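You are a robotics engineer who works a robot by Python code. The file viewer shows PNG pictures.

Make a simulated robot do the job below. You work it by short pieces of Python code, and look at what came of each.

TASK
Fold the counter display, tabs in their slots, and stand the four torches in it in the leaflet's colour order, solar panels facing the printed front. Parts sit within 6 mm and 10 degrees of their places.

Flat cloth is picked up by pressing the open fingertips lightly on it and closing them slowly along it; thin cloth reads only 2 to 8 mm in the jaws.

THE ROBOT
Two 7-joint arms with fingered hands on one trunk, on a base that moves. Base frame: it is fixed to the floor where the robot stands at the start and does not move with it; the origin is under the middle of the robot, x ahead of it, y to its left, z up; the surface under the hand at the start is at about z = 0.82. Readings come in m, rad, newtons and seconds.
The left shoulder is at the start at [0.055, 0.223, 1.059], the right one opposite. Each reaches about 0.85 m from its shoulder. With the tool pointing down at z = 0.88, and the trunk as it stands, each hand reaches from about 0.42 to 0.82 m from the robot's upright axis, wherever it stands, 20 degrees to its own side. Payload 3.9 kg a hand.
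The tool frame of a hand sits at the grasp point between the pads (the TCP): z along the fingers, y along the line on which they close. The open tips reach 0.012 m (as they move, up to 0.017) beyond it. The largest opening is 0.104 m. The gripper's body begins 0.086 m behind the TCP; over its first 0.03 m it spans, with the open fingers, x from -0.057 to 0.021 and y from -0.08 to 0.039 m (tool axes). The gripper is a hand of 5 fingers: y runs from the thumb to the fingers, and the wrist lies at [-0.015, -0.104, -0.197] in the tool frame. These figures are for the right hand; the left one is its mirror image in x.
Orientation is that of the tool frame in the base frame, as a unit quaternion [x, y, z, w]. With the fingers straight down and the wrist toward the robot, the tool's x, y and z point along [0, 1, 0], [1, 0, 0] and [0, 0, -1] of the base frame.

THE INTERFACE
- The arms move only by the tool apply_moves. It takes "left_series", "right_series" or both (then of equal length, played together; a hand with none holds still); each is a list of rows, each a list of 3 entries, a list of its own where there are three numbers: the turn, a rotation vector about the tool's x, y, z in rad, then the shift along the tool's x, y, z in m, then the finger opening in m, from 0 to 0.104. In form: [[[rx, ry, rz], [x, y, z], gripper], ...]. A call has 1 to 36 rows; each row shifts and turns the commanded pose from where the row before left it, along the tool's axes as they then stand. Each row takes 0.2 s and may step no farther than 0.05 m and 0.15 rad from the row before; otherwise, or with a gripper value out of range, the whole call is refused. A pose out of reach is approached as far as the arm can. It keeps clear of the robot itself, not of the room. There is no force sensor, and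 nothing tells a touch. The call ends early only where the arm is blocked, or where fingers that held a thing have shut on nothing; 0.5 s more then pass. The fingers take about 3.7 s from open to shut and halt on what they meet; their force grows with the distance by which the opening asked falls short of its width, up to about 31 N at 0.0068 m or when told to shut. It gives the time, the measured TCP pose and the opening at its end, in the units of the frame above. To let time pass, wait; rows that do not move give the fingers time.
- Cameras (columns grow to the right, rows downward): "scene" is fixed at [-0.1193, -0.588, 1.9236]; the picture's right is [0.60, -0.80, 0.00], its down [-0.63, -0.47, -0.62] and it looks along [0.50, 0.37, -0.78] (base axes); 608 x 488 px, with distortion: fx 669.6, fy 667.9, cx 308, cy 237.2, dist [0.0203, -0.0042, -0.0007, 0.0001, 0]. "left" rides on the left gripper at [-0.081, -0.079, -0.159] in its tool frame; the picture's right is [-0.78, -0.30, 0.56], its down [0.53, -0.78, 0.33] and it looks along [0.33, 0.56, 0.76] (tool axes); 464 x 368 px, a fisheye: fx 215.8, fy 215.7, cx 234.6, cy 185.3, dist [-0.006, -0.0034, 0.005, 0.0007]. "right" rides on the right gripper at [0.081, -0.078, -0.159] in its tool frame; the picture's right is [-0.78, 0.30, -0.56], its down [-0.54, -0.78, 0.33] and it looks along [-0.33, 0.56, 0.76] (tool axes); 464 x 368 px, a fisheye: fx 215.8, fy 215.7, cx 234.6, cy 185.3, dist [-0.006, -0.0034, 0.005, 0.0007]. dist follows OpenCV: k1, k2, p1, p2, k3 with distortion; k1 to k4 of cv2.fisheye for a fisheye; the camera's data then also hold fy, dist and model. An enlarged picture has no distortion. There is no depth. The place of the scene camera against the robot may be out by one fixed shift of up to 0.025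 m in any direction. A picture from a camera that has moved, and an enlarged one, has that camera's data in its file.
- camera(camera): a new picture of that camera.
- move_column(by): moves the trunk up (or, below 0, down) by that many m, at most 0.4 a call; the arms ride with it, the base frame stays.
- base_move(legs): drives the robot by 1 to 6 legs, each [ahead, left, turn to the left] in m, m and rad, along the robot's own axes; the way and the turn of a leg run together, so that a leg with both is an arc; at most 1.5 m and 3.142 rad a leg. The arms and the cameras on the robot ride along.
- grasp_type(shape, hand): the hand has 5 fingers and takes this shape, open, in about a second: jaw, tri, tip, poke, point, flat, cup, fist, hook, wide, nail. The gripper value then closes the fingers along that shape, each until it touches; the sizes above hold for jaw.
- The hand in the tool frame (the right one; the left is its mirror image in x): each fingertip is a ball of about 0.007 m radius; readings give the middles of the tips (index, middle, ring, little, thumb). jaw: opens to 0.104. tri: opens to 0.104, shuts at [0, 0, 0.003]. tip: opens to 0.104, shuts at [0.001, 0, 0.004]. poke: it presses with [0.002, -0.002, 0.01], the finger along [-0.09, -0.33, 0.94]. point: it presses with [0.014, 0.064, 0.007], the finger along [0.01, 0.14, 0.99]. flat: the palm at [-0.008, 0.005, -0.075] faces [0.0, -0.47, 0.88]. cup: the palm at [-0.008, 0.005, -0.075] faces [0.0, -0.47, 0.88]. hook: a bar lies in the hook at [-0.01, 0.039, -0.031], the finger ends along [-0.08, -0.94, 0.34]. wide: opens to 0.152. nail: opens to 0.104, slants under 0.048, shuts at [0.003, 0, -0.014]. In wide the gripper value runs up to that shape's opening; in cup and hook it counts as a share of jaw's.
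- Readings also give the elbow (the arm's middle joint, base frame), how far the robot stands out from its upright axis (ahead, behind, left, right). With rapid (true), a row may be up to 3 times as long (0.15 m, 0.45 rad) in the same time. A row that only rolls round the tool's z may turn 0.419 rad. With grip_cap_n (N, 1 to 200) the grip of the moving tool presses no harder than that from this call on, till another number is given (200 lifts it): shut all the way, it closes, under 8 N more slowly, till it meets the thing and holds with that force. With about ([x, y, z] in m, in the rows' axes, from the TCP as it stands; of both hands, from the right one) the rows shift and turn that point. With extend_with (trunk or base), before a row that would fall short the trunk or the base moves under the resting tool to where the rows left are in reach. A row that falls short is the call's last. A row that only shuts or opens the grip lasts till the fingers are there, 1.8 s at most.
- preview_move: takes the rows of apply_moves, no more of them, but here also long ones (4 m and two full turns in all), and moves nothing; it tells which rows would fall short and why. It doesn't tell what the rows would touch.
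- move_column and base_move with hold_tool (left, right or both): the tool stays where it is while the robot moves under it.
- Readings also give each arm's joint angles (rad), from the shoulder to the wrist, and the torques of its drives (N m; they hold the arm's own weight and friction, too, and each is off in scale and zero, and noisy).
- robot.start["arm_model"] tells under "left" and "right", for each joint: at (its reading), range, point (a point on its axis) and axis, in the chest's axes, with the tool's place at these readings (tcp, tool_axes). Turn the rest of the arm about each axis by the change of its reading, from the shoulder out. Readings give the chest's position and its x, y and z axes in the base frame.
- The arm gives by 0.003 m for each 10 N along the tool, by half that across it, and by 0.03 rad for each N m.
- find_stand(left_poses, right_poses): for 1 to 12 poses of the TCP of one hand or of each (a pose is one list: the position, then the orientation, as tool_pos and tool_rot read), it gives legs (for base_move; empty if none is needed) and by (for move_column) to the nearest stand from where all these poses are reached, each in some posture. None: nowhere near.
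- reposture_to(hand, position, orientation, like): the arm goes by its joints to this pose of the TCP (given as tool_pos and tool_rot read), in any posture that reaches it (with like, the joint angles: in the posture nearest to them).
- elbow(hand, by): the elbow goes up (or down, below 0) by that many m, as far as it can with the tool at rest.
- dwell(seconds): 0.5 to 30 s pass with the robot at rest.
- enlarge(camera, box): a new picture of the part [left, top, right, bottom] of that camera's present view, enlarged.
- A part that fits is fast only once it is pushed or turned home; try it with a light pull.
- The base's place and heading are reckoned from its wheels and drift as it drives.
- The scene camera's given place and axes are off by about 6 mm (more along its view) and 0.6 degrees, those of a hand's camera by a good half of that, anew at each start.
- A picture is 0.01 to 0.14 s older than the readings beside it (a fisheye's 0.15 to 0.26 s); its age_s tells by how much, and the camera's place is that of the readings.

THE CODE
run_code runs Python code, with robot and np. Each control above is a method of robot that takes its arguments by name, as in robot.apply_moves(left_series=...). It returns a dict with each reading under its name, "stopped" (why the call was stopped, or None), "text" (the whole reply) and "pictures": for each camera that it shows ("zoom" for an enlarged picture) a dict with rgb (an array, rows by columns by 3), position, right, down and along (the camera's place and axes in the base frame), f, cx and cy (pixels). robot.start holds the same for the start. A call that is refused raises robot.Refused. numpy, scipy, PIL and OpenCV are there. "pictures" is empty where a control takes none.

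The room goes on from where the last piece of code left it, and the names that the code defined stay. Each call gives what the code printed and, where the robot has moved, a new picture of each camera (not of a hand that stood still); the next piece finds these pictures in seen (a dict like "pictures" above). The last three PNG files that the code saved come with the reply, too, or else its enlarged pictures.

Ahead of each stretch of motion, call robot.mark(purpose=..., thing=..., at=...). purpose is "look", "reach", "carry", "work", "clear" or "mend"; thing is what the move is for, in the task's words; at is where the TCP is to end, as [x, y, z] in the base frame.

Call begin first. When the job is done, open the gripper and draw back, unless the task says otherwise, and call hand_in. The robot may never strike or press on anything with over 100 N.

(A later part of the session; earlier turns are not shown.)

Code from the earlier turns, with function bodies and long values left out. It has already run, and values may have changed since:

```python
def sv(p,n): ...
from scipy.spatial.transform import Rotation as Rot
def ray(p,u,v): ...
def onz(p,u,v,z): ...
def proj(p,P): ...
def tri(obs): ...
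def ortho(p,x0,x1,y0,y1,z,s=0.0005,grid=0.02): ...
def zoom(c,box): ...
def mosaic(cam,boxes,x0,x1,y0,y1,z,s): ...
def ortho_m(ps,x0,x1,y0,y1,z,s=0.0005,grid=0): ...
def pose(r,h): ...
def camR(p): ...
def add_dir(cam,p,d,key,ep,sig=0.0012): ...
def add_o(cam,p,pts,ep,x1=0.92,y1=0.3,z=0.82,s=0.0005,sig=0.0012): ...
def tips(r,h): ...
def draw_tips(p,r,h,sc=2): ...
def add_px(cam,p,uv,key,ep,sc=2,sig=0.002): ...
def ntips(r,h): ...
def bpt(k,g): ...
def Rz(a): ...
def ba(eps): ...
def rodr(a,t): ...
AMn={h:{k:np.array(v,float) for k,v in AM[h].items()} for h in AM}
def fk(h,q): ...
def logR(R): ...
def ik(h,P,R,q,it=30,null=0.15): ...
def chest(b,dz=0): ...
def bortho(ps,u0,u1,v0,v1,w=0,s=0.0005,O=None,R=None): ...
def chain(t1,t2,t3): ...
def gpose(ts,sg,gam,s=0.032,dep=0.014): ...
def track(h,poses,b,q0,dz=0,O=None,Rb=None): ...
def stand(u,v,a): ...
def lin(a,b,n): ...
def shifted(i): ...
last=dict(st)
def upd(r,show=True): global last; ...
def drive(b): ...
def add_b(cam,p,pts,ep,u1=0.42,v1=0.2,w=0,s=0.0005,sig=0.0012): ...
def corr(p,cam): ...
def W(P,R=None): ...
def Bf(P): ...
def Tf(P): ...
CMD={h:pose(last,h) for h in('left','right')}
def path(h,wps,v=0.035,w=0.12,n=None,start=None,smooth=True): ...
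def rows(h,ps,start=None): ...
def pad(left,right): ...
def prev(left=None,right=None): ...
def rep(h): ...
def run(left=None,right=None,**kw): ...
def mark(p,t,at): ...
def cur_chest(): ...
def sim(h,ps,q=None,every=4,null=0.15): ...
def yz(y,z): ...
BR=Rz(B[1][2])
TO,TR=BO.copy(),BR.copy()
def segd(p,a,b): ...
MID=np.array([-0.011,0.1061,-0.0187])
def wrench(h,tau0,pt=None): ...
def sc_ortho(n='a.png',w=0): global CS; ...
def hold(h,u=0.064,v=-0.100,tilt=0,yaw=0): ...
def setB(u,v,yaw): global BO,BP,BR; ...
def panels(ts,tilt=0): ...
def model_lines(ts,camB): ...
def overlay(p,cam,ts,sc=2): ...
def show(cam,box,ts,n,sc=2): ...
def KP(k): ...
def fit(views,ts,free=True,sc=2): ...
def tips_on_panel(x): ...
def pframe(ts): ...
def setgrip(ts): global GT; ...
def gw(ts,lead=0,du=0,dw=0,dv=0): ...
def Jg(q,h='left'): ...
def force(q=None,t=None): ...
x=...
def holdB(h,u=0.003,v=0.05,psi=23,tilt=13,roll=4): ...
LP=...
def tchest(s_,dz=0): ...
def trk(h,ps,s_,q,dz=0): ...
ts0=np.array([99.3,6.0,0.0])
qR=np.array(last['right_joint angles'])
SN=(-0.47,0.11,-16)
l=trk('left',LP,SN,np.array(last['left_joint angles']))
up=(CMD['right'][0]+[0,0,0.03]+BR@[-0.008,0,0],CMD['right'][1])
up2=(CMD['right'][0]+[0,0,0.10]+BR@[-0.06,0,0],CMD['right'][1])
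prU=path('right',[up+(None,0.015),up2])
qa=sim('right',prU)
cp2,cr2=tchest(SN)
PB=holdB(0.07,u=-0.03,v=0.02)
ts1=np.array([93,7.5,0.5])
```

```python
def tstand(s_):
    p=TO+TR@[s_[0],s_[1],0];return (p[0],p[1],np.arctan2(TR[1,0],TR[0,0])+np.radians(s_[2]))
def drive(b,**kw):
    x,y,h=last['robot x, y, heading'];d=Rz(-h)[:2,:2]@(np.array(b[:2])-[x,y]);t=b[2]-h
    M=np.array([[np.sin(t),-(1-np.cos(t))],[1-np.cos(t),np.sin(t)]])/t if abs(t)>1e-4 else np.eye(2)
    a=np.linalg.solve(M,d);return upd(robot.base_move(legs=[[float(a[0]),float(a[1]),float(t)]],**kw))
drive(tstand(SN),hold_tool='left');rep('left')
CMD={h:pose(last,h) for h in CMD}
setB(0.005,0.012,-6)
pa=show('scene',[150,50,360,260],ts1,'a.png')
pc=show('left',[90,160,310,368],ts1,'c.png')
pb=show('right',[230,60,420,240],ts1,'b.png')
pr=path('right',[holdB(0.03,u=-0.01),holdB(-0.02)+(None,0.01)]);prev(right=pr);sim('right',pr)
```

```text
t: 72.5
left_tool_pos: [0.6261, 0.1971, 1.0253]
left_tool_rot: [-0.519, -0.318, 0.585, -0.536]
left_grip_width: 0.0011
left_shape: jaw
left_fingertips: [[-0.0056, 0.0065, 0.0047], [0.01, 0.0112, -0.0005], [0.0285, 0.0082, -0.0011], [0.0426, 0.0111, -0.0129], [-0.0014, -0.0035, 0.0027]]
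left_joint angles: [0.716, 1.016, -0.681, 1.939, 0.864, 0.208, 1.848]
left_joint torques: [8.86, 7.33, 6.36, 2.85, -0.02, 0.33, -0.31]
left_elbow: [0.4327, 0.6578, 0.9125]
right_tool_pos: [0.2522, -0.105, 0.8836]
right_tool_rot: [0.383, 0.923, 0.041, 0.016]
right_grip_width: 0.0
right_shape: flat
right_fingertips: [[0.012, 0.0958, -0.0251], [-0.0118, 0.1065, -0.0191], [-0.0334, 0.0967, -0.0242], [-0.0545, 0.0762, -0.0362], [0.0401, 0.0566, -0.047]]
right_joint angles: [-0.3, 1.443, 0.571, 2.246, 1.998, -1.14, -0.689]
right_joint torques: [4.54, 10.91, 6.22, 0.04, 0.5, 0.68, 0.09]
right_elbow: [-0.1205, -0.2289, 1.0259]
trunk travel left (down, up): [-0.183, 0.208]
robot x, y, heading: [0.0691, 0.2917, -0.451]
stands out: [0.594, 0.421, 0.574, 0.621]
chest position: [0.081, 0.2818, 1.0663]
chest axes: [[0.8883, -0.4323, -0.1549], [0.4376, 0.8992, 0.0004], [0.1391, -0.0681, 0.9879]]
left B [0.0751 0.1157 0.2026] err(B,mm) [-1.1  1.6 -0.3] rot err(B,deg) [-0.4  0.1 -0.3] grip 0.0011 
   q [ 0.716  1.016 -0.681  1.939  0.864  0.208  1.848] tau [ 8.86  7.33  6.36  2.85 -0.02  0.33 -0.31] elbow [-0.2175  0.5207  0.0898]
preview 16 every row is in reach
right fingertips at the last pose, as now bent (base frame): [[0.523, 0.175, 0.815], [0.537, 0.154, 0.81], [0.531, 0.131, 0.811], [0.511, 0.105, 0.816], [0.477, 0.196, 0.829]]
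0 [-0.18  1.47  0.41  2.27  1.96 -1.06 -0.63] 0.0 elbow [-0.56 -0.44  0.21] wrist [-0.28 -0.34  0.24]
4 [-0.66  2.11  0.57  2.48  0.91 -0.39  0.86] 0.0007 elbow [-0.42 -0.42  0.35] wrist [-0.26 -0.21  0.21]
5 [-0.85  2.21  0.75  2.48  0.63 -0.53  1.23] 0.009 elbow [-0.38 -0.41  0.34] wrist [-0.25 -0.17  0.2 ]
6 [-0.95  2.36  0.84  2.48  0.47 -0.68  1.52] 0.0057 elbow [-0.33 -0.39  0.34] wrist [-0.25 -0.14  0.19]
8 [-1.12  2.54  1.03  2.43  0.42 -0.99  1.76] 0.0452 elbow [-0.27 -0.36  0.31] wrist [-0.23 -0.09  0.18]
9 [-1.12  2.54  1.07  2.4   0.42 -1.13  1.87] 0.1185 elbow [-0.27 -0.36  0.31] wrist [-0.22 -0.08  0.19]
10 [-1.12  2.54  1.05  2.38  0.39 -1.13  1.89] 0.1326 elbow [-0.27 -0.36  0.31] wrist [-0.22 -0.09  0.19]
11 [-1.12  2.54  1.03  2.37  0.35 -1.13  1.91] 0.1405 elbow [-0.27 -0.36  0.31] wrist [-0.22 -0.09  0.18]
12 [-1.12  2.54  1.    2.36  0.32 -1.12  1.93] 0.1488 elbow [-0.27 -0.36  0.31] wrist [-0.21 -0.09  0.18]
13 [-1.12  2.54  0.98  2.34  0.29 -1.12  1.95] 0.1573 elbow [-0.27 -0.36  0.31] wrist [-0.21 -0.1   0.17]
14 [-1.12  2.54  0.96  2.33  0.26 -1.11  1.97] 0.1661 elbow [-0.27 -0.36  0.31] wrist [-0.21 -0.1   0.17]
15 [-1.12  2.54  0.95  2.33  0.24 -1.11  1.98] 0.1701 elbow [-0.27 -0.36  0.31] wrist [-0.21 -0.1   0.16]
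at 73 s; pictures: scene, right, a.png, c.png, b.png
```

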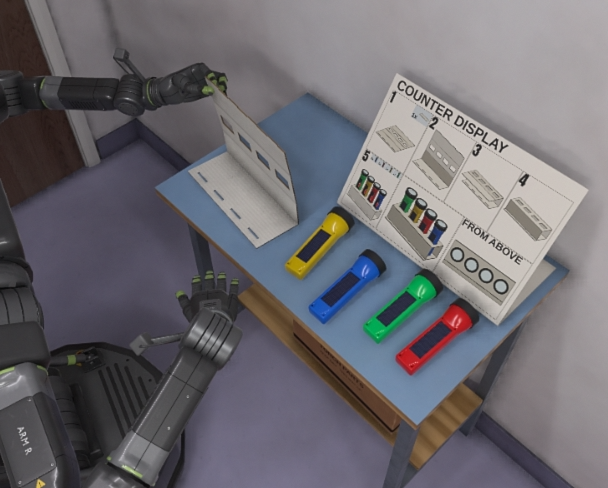

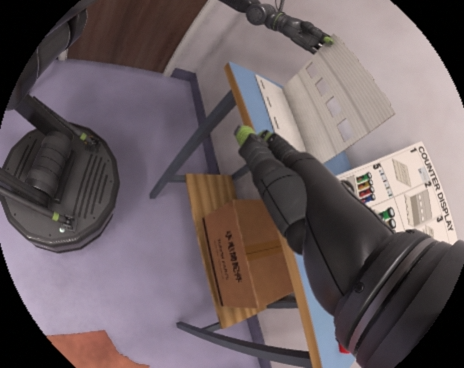

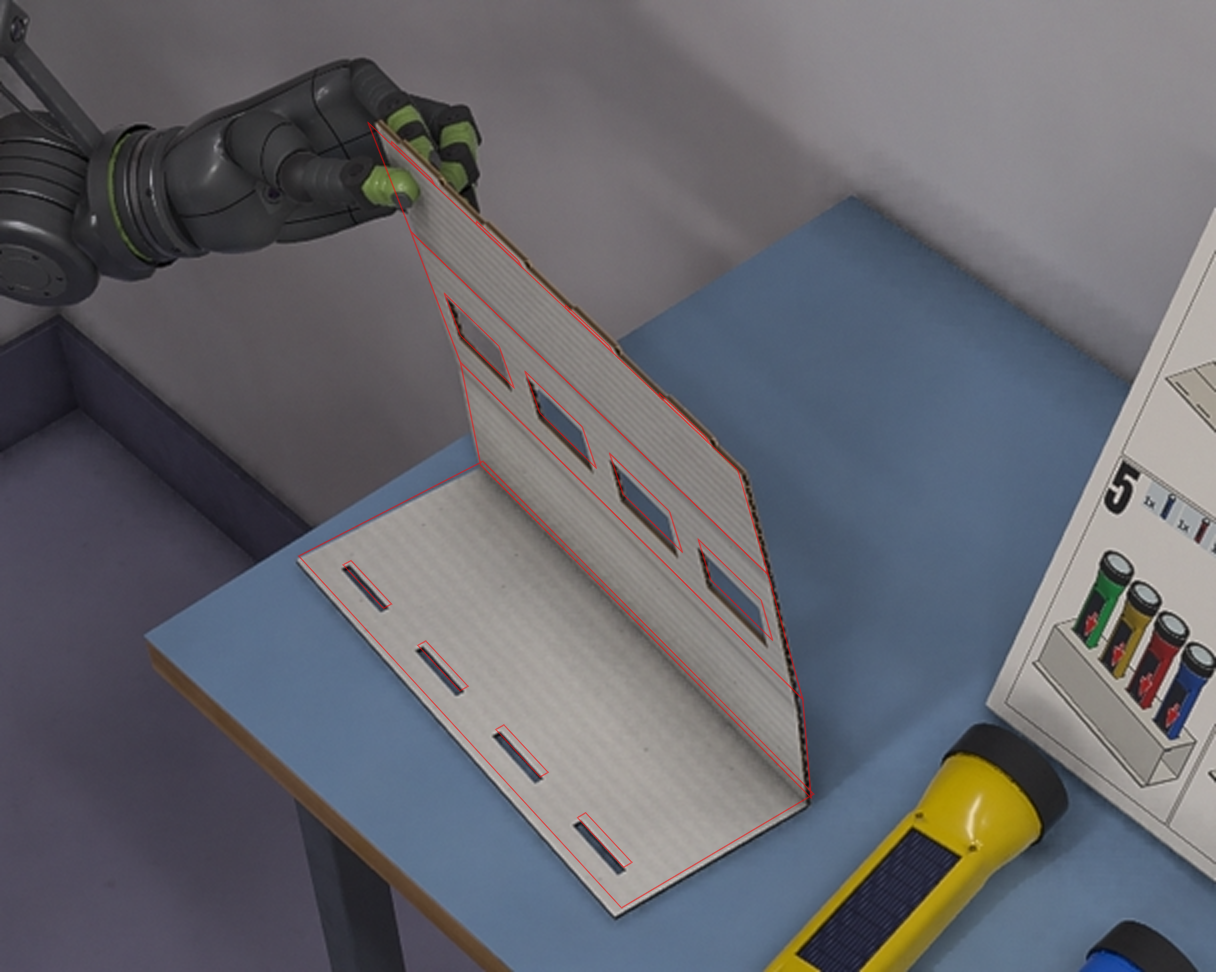

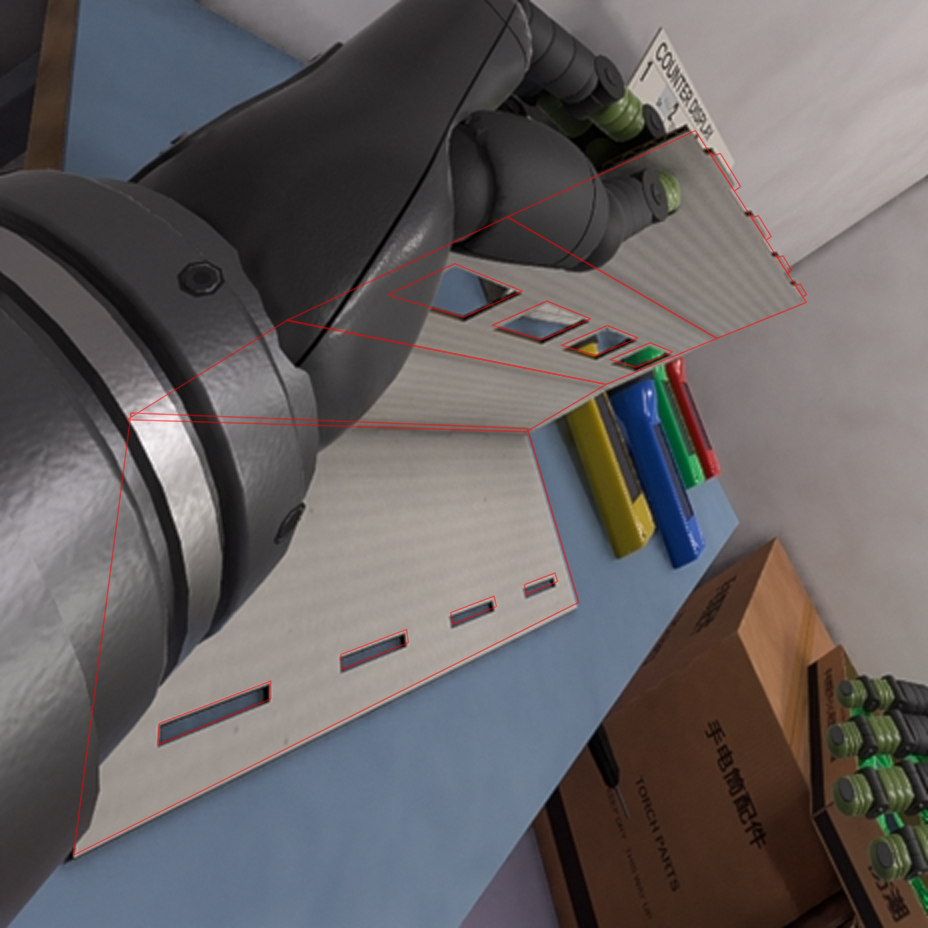

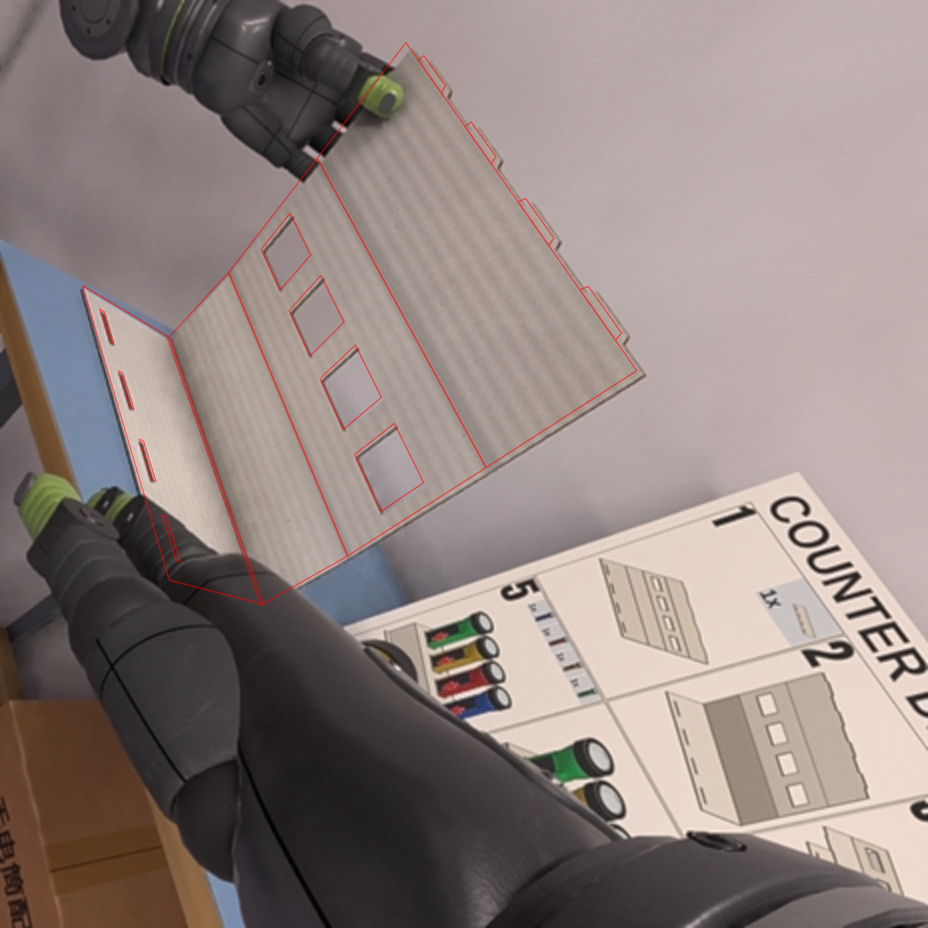

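```python
va=(pa,'scene',{'NL':(297,561),'NR':(615,912),'s3':(364,589),'s2':(440,671),'s1':(518,757),'s0':(599,847),'FL':(372,126),'FR':(741,476),'1R':(805,799),'1L':(478,464)})
vb=(pb,'right',{'NL':(84,290),'s3':(106,327),'s2':(125,390),'s1':(147,460),'FL':(408,49),'FR':(643,374)})
vc=(pc,'left',{'FL':(691,132),'FR':(805,303),'s3':(215,714),'s2':(373,652),'s1':(472,614),'NR':(577,606),'NL':(76,855),'1R':(529,432)})
fit([va],ts1,free=False);fit([vb,vc],ts1,free=False);x=fit([va,vb,vc],ts1,free=False);tips_on_panel(x)
setB(x[0],x[1],x[5])
pr=path('right',[holdB(0.03,u=-0.015),holdB(0.008,u=0.002)+(None,0.012)])
run(right=pr);print(Bf(tips(last,'right')))
pc=show('left',[90,290,220,368],x[6:],'c.png')
pa=show('scene',[170,150,290,260],x[6:],'a.png')
```

```text
uvw [ 0.0015  0.0109 -0.    ] roll,pitch,yaw [-0.   -0.   -6.23] angles [85.5 13.8  8. ] rms 0.58
uvw [ 0.0037  0.0115 -0.    ] roll,pitch,yaw [-0.    0.   -6.54] angles [89.7 10.2  3.1] rms 1.14
uvw [ 0.0028  0.0111 -0.    ] roll,pitch,yaw [-0.    0.   -6.42] angles [88.7 11.   4.3] rms 1.21
s,depth,n (mm)
 [[54.1 21.7 -2.9]
 [37.4 20.4 -6.6]
 [19.5 24.6 -2.8]
 [ 2.8 16.6 -4.2]
 [50.1 21.4  7.4]
 [47.8 19.   4.1]]
['right hand out of reach, approached as far as the arm can: row 7 (row 7: joint 4 at its end (1 is at the shoulder); short by 0.033 m and 0.07 rad)', "right joints allow a turn about the tool's z of: [0.0, -0.524]"]
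t 75.1 chest [0.0817 0.2831 1.0678]
right B [-0.1445 -0.1064  0.0222] err(B,mm) [ -50.2 -128.9   48.5] rot err(B,deg) [-3.3  1.7 16.1] grip 0.0 
   q [-0.962  2.157  0.869  2.506  0.702 -0.595  1.126] tau [ 8.99  2.74  5.54  0.47 -0.65  0.54  0.06] elbow [-0.3337 -0.4722  0.314 ]
[[-0.0821 -0.0406  0.0637]
 [-0.058  -0.0514  0.0588]
 [-0.0524 -0.0738  0.0604]
 [-0.0556 -0.1055  0.069 ]
 [-0.1323 -0.0466  0.0795]]
at 75 s; pictures: scene, right, c.png, a.png
```

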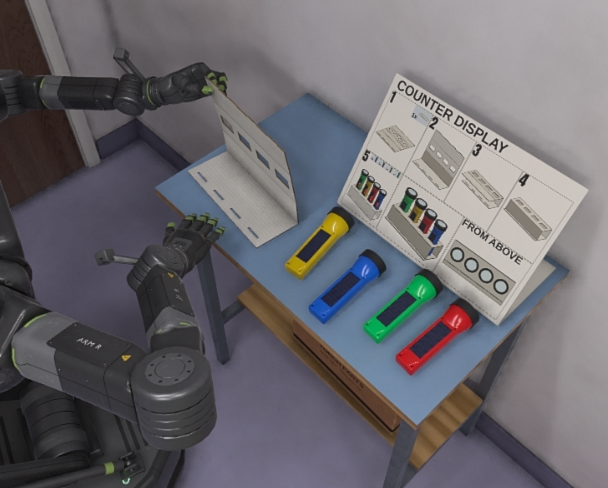

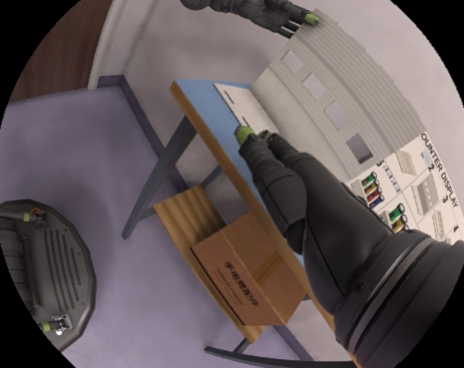

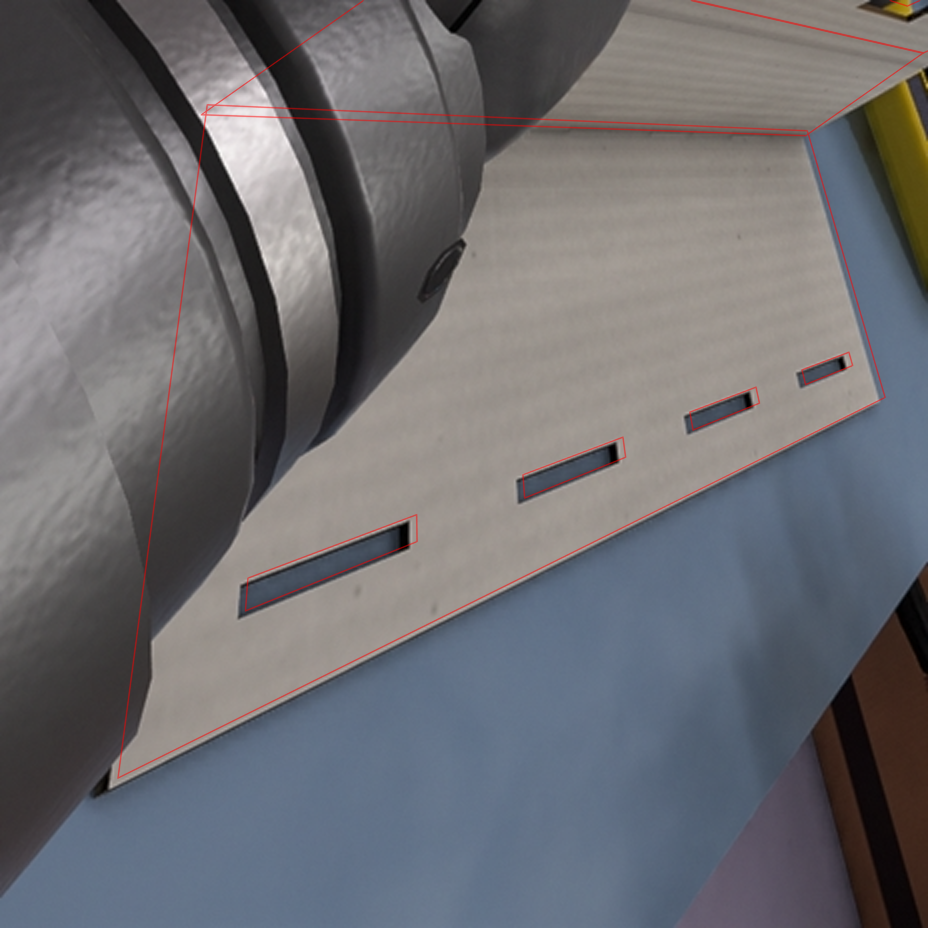

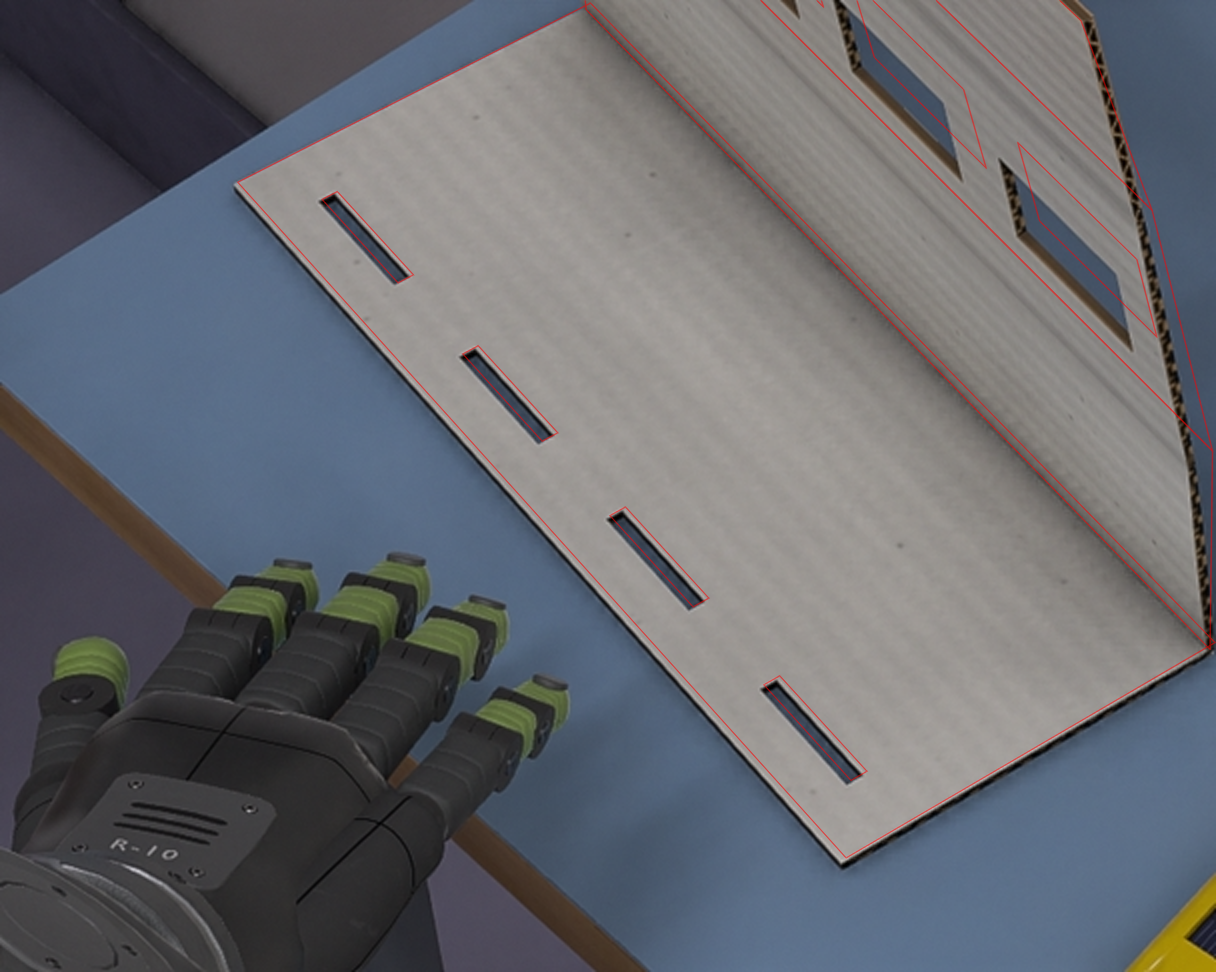

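```python
CMD['right']=pose(last,'right')
pr=path('right',[holdB(0.03,u=-0.015),holdB(-0.02)+(None,0.012)]);prev(right=pr)
cp,cr=cur_chest();qa=np.array(last['right_joint angles'])
for PB in (holdB(0.05,u=-0.01,v=0.03),holdB(0.1,u=-0.005,v=0.03)):
    qb,e,mg,pts=ik('right',cr.T@(PB[0]-cp),cr.T@PB[1],[0.6,1.0,-0.7,2.2,0.6,-.9,0.6],null=0.0);print(qb,e,mg,'high err',ik('right',cr.T@(PB[0]-cp),cr.T@PB[1],qa)[1])
    for s in np.linspace(0,1,7):
        p,r_,pts,_=fk('right',qa+(qb-qa)*s);print('tip',Tf(cr@(p+r_@MID)+cp).round(3),'wrist',Tf(cr@pts[5]+cp).round(2),'elb',Tf(cr@pts[3]+cp).round(2))
def swivel(h,P,R,q):
    cp,cr=cur_chest();lo,hi=AMn[h]['range'].T
    for i in range(150):
        p,r,pts,axs=fk(h,q);J=np.vstack([np.cross(axs,p-pts).T,axs.T]);nv=np.linalg.svd(J)[2][-1]
        if (cr@fk(h,q+0.01*nv)[2][3])[2]>(cr@pts[3])[2]:nv=-nv
        q2=q+0.04*nv
        if (q2<lo+.02).any() or (q2>hi-.02).any():break
        q=ik(h,cr.T@(P-cp),cr.T@R,q2,it=3)[0]
        if Tf(cr@pts[3]+cp)[2]<0.08:break
    return q,Tf(cr@fk(h,q)[2][3]+cp)
for d in ([0,-0.03,0],[0,-0.06,0],[0,-0.09,0],[0,-0.12,0],[0.03,-0.06,0],[-0.02,-0.09,0],[0.02,-0.03,0.04]):
    P=CMD['right'][0]+TR@d;q,e,_,_=ik('right',cr.T@(P-cp),cr.T@CMD['right'][1],qa);print(d,round(e,3),q.round(2),swivel('right',P,CMD['right'][1],q))
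```

```text
preview 10 right hand would fall short: row 4, 5, 6, 7, 8, 9 (row 4: joint 1, 2 at its end (1 is at the shoulder); short by 0.024 m and 0.052 rad; another posture of the arm reaches the last pose; with extend_with the robot looks for a place from which the rows are in reach)
right fingertips at the last pose, as now bent (base frame): [[0.521, 0.175, 0.815], [0.535, 0.154, 0.81], [0.528, 0.13, 0.811], [0.508, 0.105, 0.817], [0.475, 0.196, 0.829]]
[ 0.8333  0.3856 -0.9716  2.4048  0.374  -1.6017  0.7857] 1.0976337630301688e-16 0.10851167873477063 high err 0.07511878564475719
tip [-0.062 -0.031  0.059] wrist [-0.26 -0.17  0.2 ] elb [-0.38 -0.42  0.31]
tip [-0.041 -0.204  0.064] wrist [-0.28 -0.24  0.2 ] elb [-0.48 -0.44  0.3 ]
tip [-0.064 -0.31   0.049] wrist [-0.3  -0.27  0.18] elb [-0.55 -0.44  0.23]
tip [-0.074 -0.323  0.009] wrist [-0.3  -0.27  0.15] elb [-0.57 -0.42  0.14]
tip [-0.046 -0.249 -0.019] wrist [-0.28 -0.22  0.13] elb [-0.52 -0.38  0.05]
tip [-0.008 -0.114  0.   ] wrist [-0.24 -0.14  0.14] elb [-0.43 -0.34  0.  ]
tip [-0.004  0.042  0.057] wrist [-0.23 -0.04  0.18] elb [-0.32 -0.28  0.01]
[ 0.9944  0.3397 -0.9181  2.4102  0.525  -1.7209  0.8397] 2.7258208180671093e-16 0.10311952104070521 high err 0.05145991825638641
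tip [-0.062 -0.031  0.059] wrist [-0.26 -0.17  0.2 ] elb [-0.38 -0.42  0.31]
tip [-0.038 -0.211  0.075] wrist [-0.28 -0.24  0.21] elb [-0.49 -0.44  0.3 ]
tip [-0.061 -0.32   0.068] wrist [-0.3  -0.28  0.2 ] elb [-0.56 -0.44  0.23]
tip [-0.067 -0.331  0.034] wrist [-0.3  -0.27  0.17] elb [-0.56 -0.42  0.13]
tip [-0.033 -0.252  0.016] wrist [-0.27 -0.23  0.16] elb [-0.5  -0.38  0.05]
tip [ 0.006 -0.113  0.046] wrist [-0.23 -0.15  0.18] elb [-0.39 -0.34  0.01]
tip [0.001 0.041 0.107] wrist [-0.23 -0.04  0.23] elb [-0.27 -0.27  0.04]
[0, -0.03, 0] 0.0 [-0.72  2.15  0.57  2.47  0.66 -0.41  1.15] (array([-1.1128,  1.9729,  1.0401,  2.4712,  0.9364, -0.6079,  0.7582]), array([-0.4276, -0.4385,  0.2744]))
[0, -0.06, 0] 0.0 [-0.61  2.08  0.45  2.43  0.85 -0.32  0.89] (array([-1.1093,  1.8658,  1.0464,  2.4301,  1.1172, -0.5784,  0.5089]), array([-0.4611, -0.4433,  0.2652]))
[0, -0.09, 0] 0.0 [-0.49  2.04  0.3   2.38  1.14 -0.24  0.55] (array([-1.1219,  1.7738,  1.0754,  2.3788,  1.3085, -0.5758,  0.256 ]), array([-0.4896, -0.4445,  0.256 ]))
[0, -0.12, 0] 0.0 [-0.41  1.93  0.25  2.32  1.56 -0.3   0.05] (array([-1.1219,  1.7015,  1.0909,  2.3183,  1.4898, -0.5884,  0.0225]), array([-0.5122, -0.4434,  0.2495]))
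[0.03, -0.06, 0] 0.0 [-0.68  2.16  0.52  2.34  0.89 -0.28  0.91] (array([-1.1219,  1.9553,  1.0682,  2.3357,  1.154 , -0.5511,  0.504 ]), array([-0.4327, -0.4395,  0.2722]))
[-0.02, -0.09, 0] 0.0 [-0.41  1.95  0.23  2.44  1.17 -0.3   0.48] (array([-1.1103,  1.7037,  1.0606,  2.4363,  1.3017, -0.5961,  0.2369]), array([-0.5118, -0.4435,  0.2498]))
[0.02, -0.03, 0.04] 0.0 [-0.59  2.2   0.6   2.42  1.01 -0.37  0.94] (array([-1.1184,  1.9907,  1.2263,  2.4183,  1.1919, -0.6887,  0.6167]), array([-0.4214, -0.4369,  0.2788]))
at 75 s; pictures: scene
```

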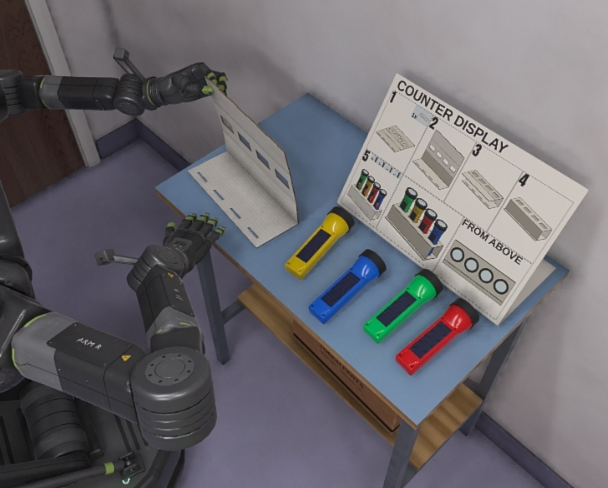

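```python
Pb=(np.array([0.2522,-0.105,0.8836]),Rot.from_quat([0.383,0.923,0.041,0.016]).as_matrix())
mark('mend','counter display front margin',Pb[0])
run(right=path('right',[Pb]))
if last['right_joint angles'][1]<1.53:
    upd(robot.elbow(hand='right',by=-0.15),False);rep('right')
    pr=path('right',[holdB(0.03,u=-0.015),holdB(0.008,u=0.002)+(None,0.012)])
    r=prev(right=pr);sim('right',pr)
    if 'every row' in r['text']:
        mark('reach','counter display front margin',holdB(0)[0])
        run(right=pr);print(Bf(tips(last,'right')))
        pc=show('left',[90,290,220,368],x[6:],'c.png')
        pa=show('scene',[170,150,290,260],x[6:],'a.png')
```

```text
["right joints allow a turn about the tool's z of: [0.698, -0.175]"]
t 77.5 chest [0.0828 0.282  1.0655]
right B [-0.1941 -0.2814  0.0622] err(B,mm) [ 1.3 -1.4  1.3] rot err(B,deg) [0.2 0.1 0.4] grip 0.0 
   q [ 0.     1.351  0.337  2.236  1.946 -1.248 -0.653] tau [ 5.62 11.78  6.63  0.34  0.5   0.67  0.11] elbow [-0.5131 -0.5031  0.1705]
right B [-0.1945 -0.2827  0.063 ] err(B,mm) [ 1.  -2.6  2.1] rot err(B,deg) [-0.3  0.   0.2] grip 0.0 
   q [ 0.391  0.791  0.33   2.239  1.677 -1.861 -0.506] tau [6.34 9.46 4.19 1.48 0.26 0.88 0.11] elbow [-0.4347 -0.4309  0.0226]
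preview 13 every row is in reach
right fingertips at the last pose, as now bent (base frame): [[0.52, 0.175, 0.843], [0.534, 0.154, 0.838], [0.527, 0.132, 0.839], [0.507, 0.105, 0.844], [0.474, 0.196, 0.857]]
0 [ 0.27  1.02  0.24  2.28  1.74 -1.54 -0.49] 0.0 elbow [-0.52 -0.4   0.07] wrist [-0.28 -0.34  0.24]
4 [ 0.71  1.04 -0.56  2.48  1.17 -1.17  0.25] 0.0082 elbow [-0.45 -0.41  0.1 ] wrist [-0.26 -0.21  0.21]
5 [ 0.8   0.93 -0.72  2.48  0.97 -1.23  0.44] 0.0165 elbow [-0.42 -0.4   0.08] wrist [-0.25 -0.18  0.2 ]
6 [ 0.87  0.8  -0.87  2.48  0.78 -1.3   0.61] 0.015 elbow [-0.38 -0.38  0.07] wrist [-0.25 -0.14  0.19]
7 [ 0.92  0.68 -1.    2.48  0.61 -1.38  0.76] 0.0031 elbow [-0.35 -0.36  0.05] wrist [-0.25 -0.1   0.18]
8 [ 0.96  0.55 -1.11  2.44  0.47 -1.46  0.88] 0.0 elbow [-0.32 -0.33  0.04] wrist [-0.24 -0.06  0.17]
12 [ 0.97  0.44 -1.23  2.3   0.31 -1.43  0.98] 0.0 elbow [-0.3  -0.3   0.03] wrist [-0.22 -0.03  0.14]
['right hand out of reach, approached as far as the arm can: row 6 (row 6: joint 4 at its end (1 is at the shoulder); short by 0.011 m and 0.035 rad)', "right joints allow a turn about the tool's z of: [0.0, -3.84]"]
t 80.8 chest [0.0824 0.2827 1.0658]
right B [-0.1481 -0.1195  0.027 ] err(B,mm) [ -53.9 -142.    53.3] rot err(B,deg) [-3.9  1.9 17.7] grip 0.0 
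   q [ 0.524  0.609 -0.302  2.51   0.995 -1.581  0.152] tau [ 7.84  4.85  4.14  2.92 -0.12  1.03  0.06] elbow [-0.3823 -0.3816 -0.0118]
[[-0.0875 -0.0515  0.0676]
 [-0.0632 -0.0616  0.0628]
 [-0.0569 -0.0839  0.0646]
 [-0.0592 -0.1155  0.0735]
 [-0.1375 -0.0587  0.0837]]
at 81 s; pictures: scene, right, c.png, a.png
```

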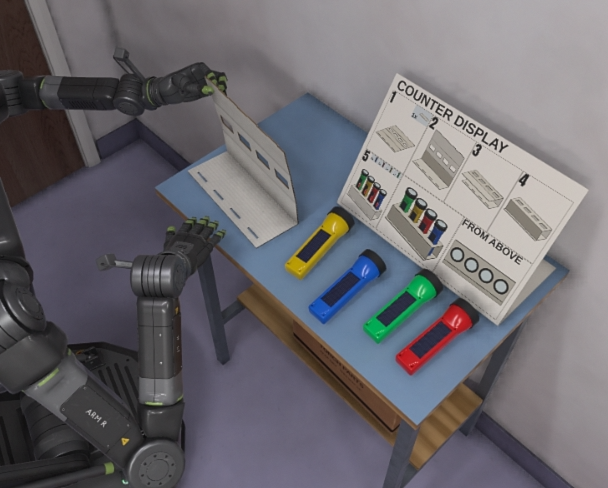

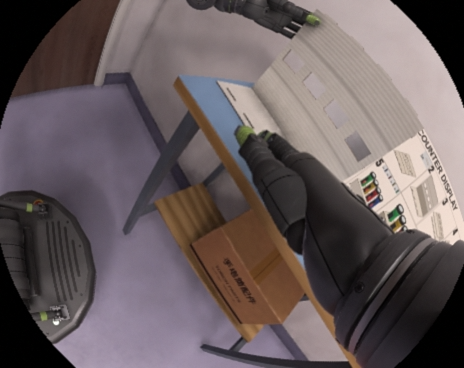

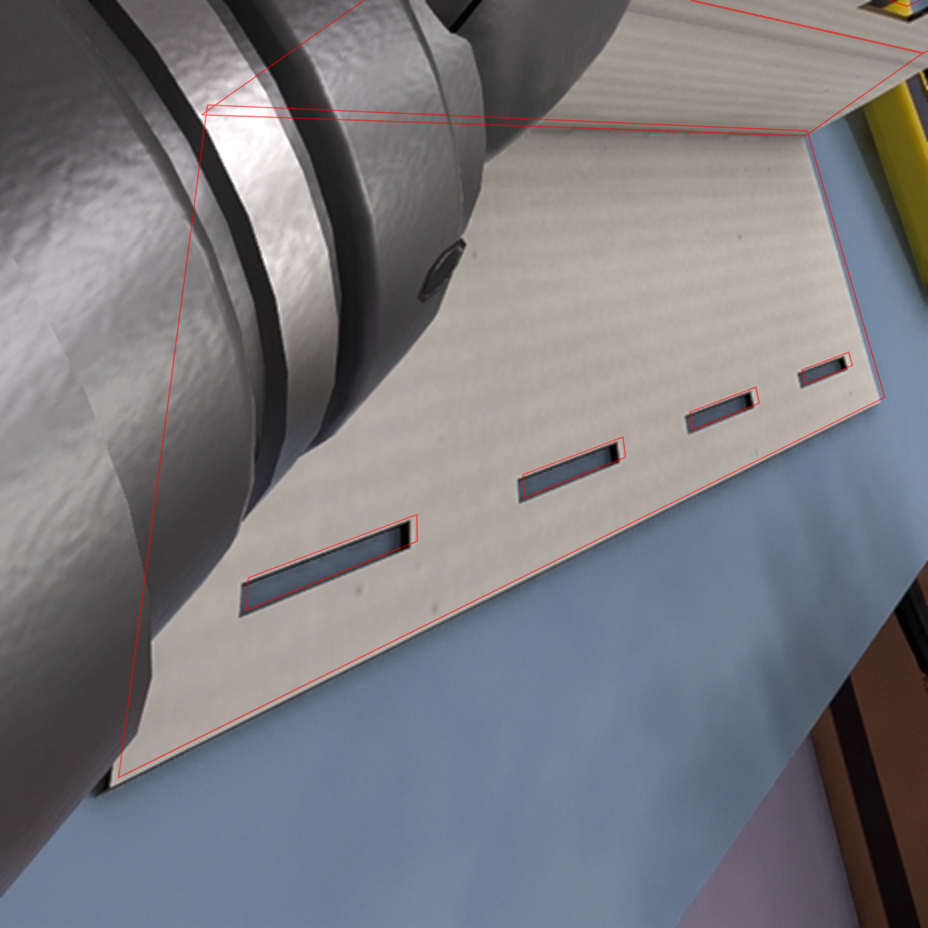

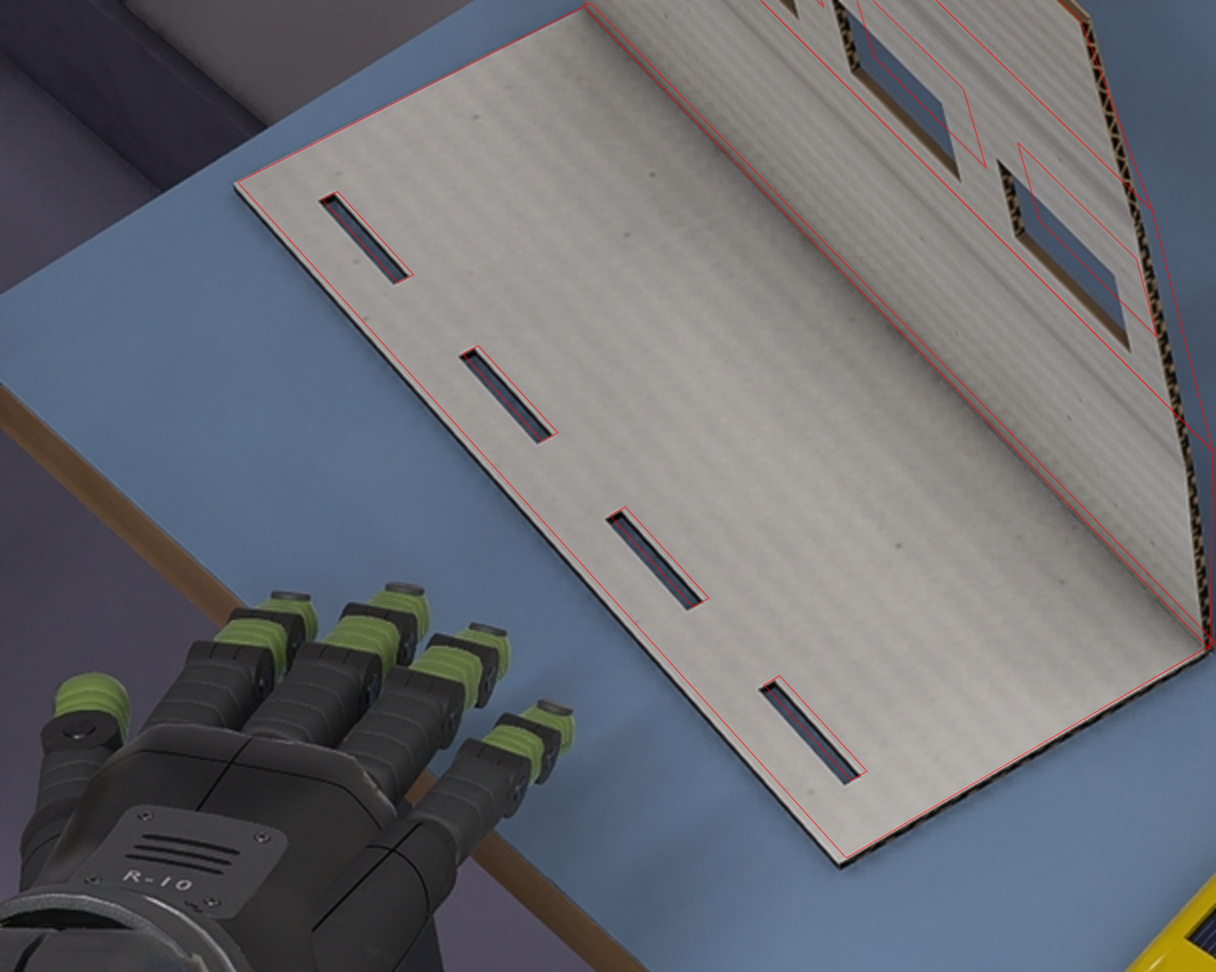

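```python
CMD['right']=pose(last,'right')
def ok(h,ps):
    cp,cr=cur_chest();q=np.array(last[h+'_joint angles']);es=[]
    for a in ps:
        q,e,mg,pts=ik(h,cr.T@(a[0]-cp),cr.T@a[1],q,it=12,null=0.03);es.append(e)
    print('sim',h,round(max(es),4),q.round(2));return max(es)<0.004
_run=run
def run(left=None,right=None,**kw):
    o=_run(left,right,**kw)
    for h in('left','right'):
        if h+' hand out of reach' in last['text']:
            for k,p in(('left',left),('right',right)):
                if p:CMD[k]=pose(last,k)
            return False
    return o
pr=path('right',[holdB(0.04,u=-0.025,v=-0.05,psi=39),holdB(0.02,u=-0.005),holdB(0.008,u=0.001)+(None,0.012)])
sim('right',pr)
if ok('right',pr[1:]):
    run(right=pr);print(Bf(tips(last,'right')))
    pc=show('left',[90,290,220,368],x[6:],'c.png')
    pa=show('scene',[170,150,290,260],x[6:],'a.png')
```

```text
0 [ 0.58  0.74 -0.43  2.47  1.   -1.4   0.22] 0.0 elbow [-0.43 -0.36  0.02] wrist [-0.25 -0.18  0.2 ]
4 [ 0.81  0.52 -0.97  2.39  0.45 -1.42  0.72] 0.0 elbow [-0.34 -0.31  0.01] wrist [-0.23 -0.07  0.16]
7 [ 0.87  0.41 -1.15  2.31  0.29 -1.46  0.89] 0.0 elbow [-0.31 -0.28  0.01] wrist [-0.22 -0.03  0.14]
sim right 0.0 [ 0.61  0.26 -0.9   2.31  0.2  -1.53  0.58]
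["right joints allow a turn about the tool's z of: [0.873, -4.363]"]
t 82.9 chest [0.083  0.2829 1.0662]
right B [-0.0962  0.0237 -0.0282] err(B,mm) [-0.9  1.2 -1.9] rot err(B,deg) [-0.   0.1  0.1] grip 0.0 
   q [ 0.585  0.236 -0.885  2.309  0.18  -1.541  0.553] tau [ 9.26 -1.1   3.77  4.9  -0.52  0.92  0.09] elbow [-0.3305 -0.2709 -0.0521]
[[-0.0196  0.0675  0.0185]
 [ 0.0007  0.0508  0.0134]
 [-0.0001  0.0276  0.0138]
 [-0.0122 -0.0023  0.0203]
 [-0.07    0.0748  0.0329]]
at 83 s; pictures: scene, right, c.png, a.png
```

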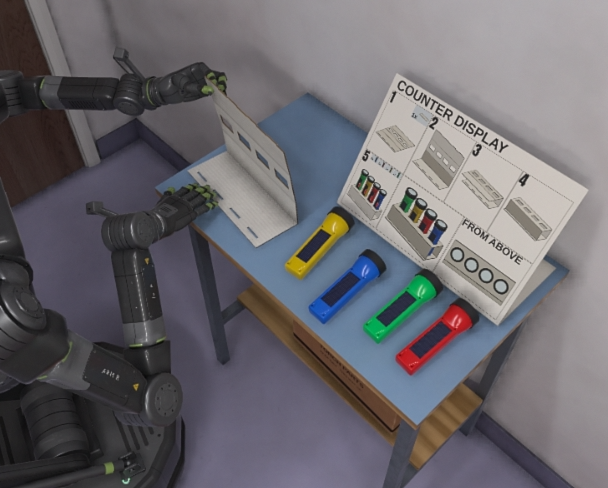

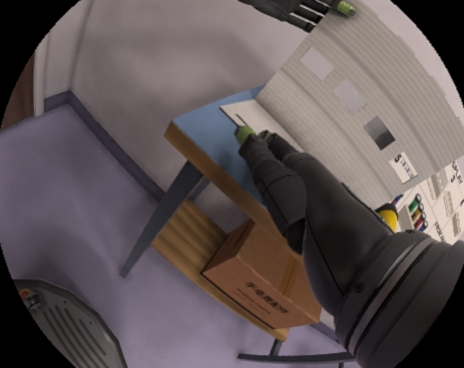

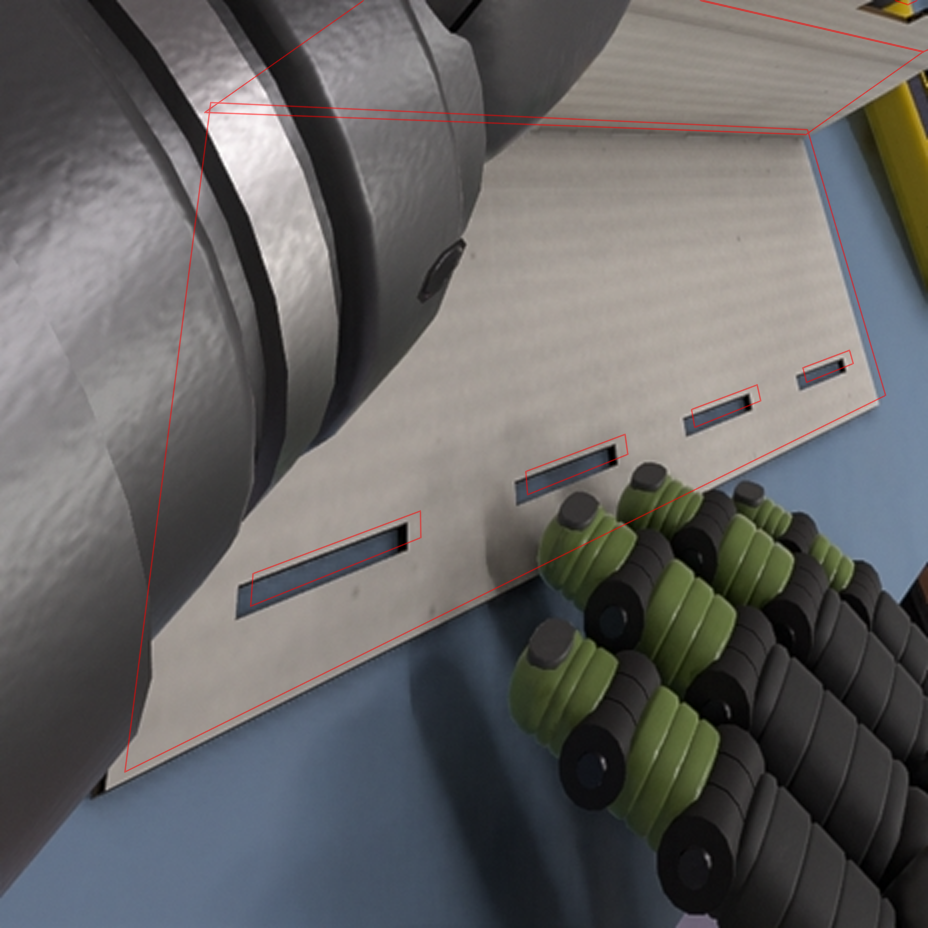

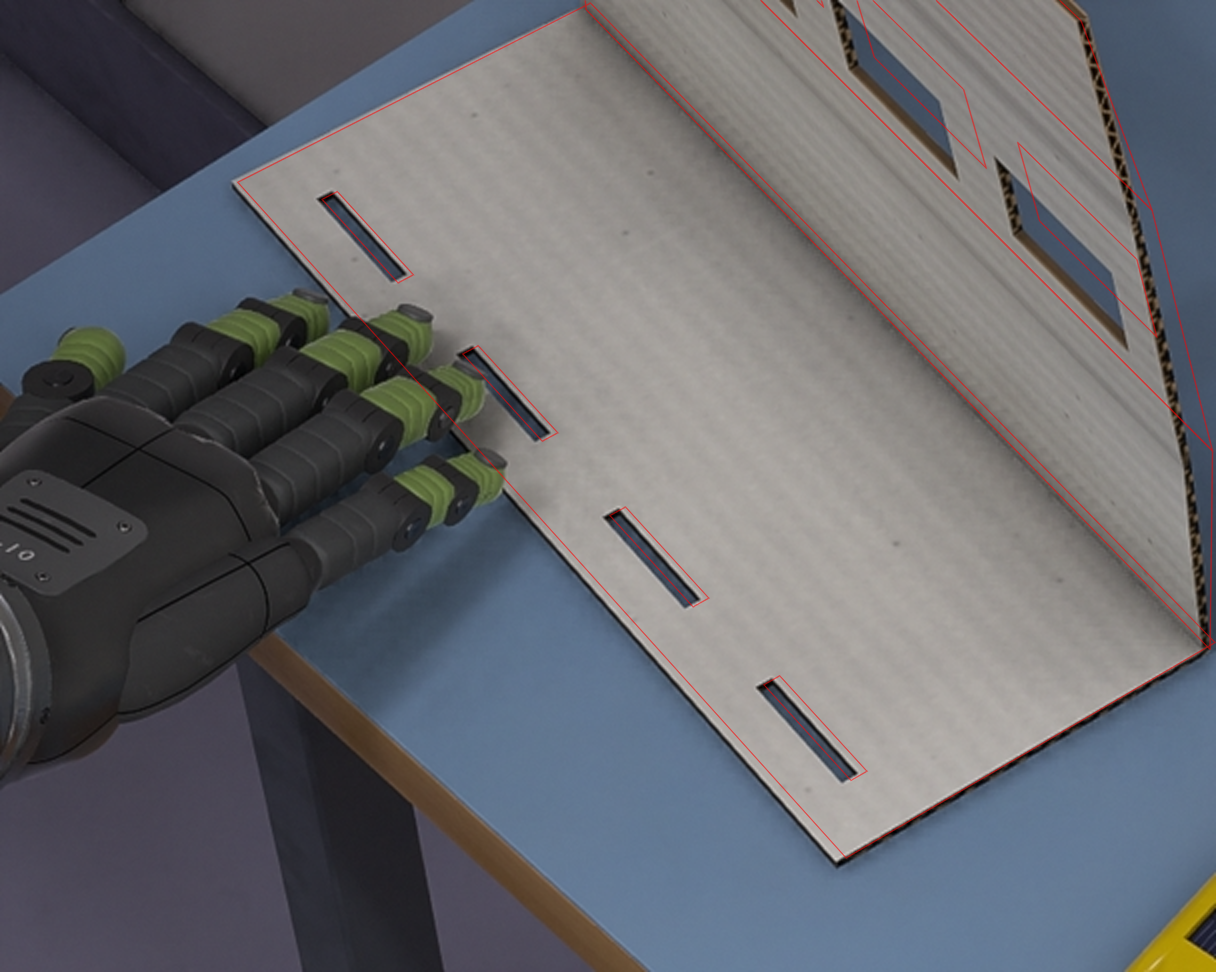

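```python
def px(p,cam,uv,sc=2): return (corr(p,cam),(uv[0]+.5)/sc-.5,(uv[1]+.5)/sc-.5)
for a,b_ in (((574,549),(405,338)),((648,498),(460,392)),((566,473),(503,394))):
    X,e=tri([px(pc,'left',a),px(pa,'scene',b_)]);print(Bf(X),e)
setB(0.0018,0.0122,-6.35)
mark('work','counter display front margin',holdB(-0.018)[0])
run(right=path('right',[holdB(0.001,u=0.003)+(None,0.006),holdB(-0.018,u=0.003)+(None,0.005)]))
print(Bf(tips(last,'right')))
ts0=np.array([91.5,8.5,1.5]);tips_on_panel(np.r_[BP[0],BP[1],0,0,0,BP[2],ts0])
pc=show('left',[90,290,220,368],ts0,'c.png')
pa=show('scene',[150,50,360,260],ts0,'a.png')
```

```text
[-0.0007  0.0525  0.0133] [0.000696445871625106, 0.0006964458716251344]
[0.0009 0.0282 0.0149] [0.000251083727066172, 0.00025108372706611644]
[ 0.0153  0.0354 -0.0022] [8.51140535264819e-05, 8.511405352663327e-05]
["right joints allow a turn about the tool's z of: [0.873, -4.363]"]
t 84.7 chest [0.0819 0.2833 1.0666]
right B [-0.0941  0.0249 -0.0463] err(B,mm) [-0.9  2.5  6. ] rot err(B,deg) [ 0.6 -2.1  0.1] grip 0.0 
   q [ 0.529  0.269 -0.909  2.286  0.119 -1.429  0.552] tau [ 4.    1.86  1.46  0.99  0.5  -0.95  0.11] elbow [-0.353  -0.2761 -0.0594]
[[-0.0188  0.0686  0.004 ]
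 [ 0.0027  0.0527  0.0063]
 [ 0.0029  0.0291  0.0054]
 [-0.0121 -0.0016  0.0052]
 [-0.0704  0.0753  0.0163]]
s,depth,n (mm)
 [[ 54.1  22.5  -6.4]
 [ 37.7  21.1 -10.8]
 [ 19.6  25.4  -7.7]
 [  3.   17.3  -9.9]
 [ 49.7  22.2   3.7]
 [ 47.6  19.8   0.4]]
at 85 s; pictures: scene, right, c.png, a.png
```

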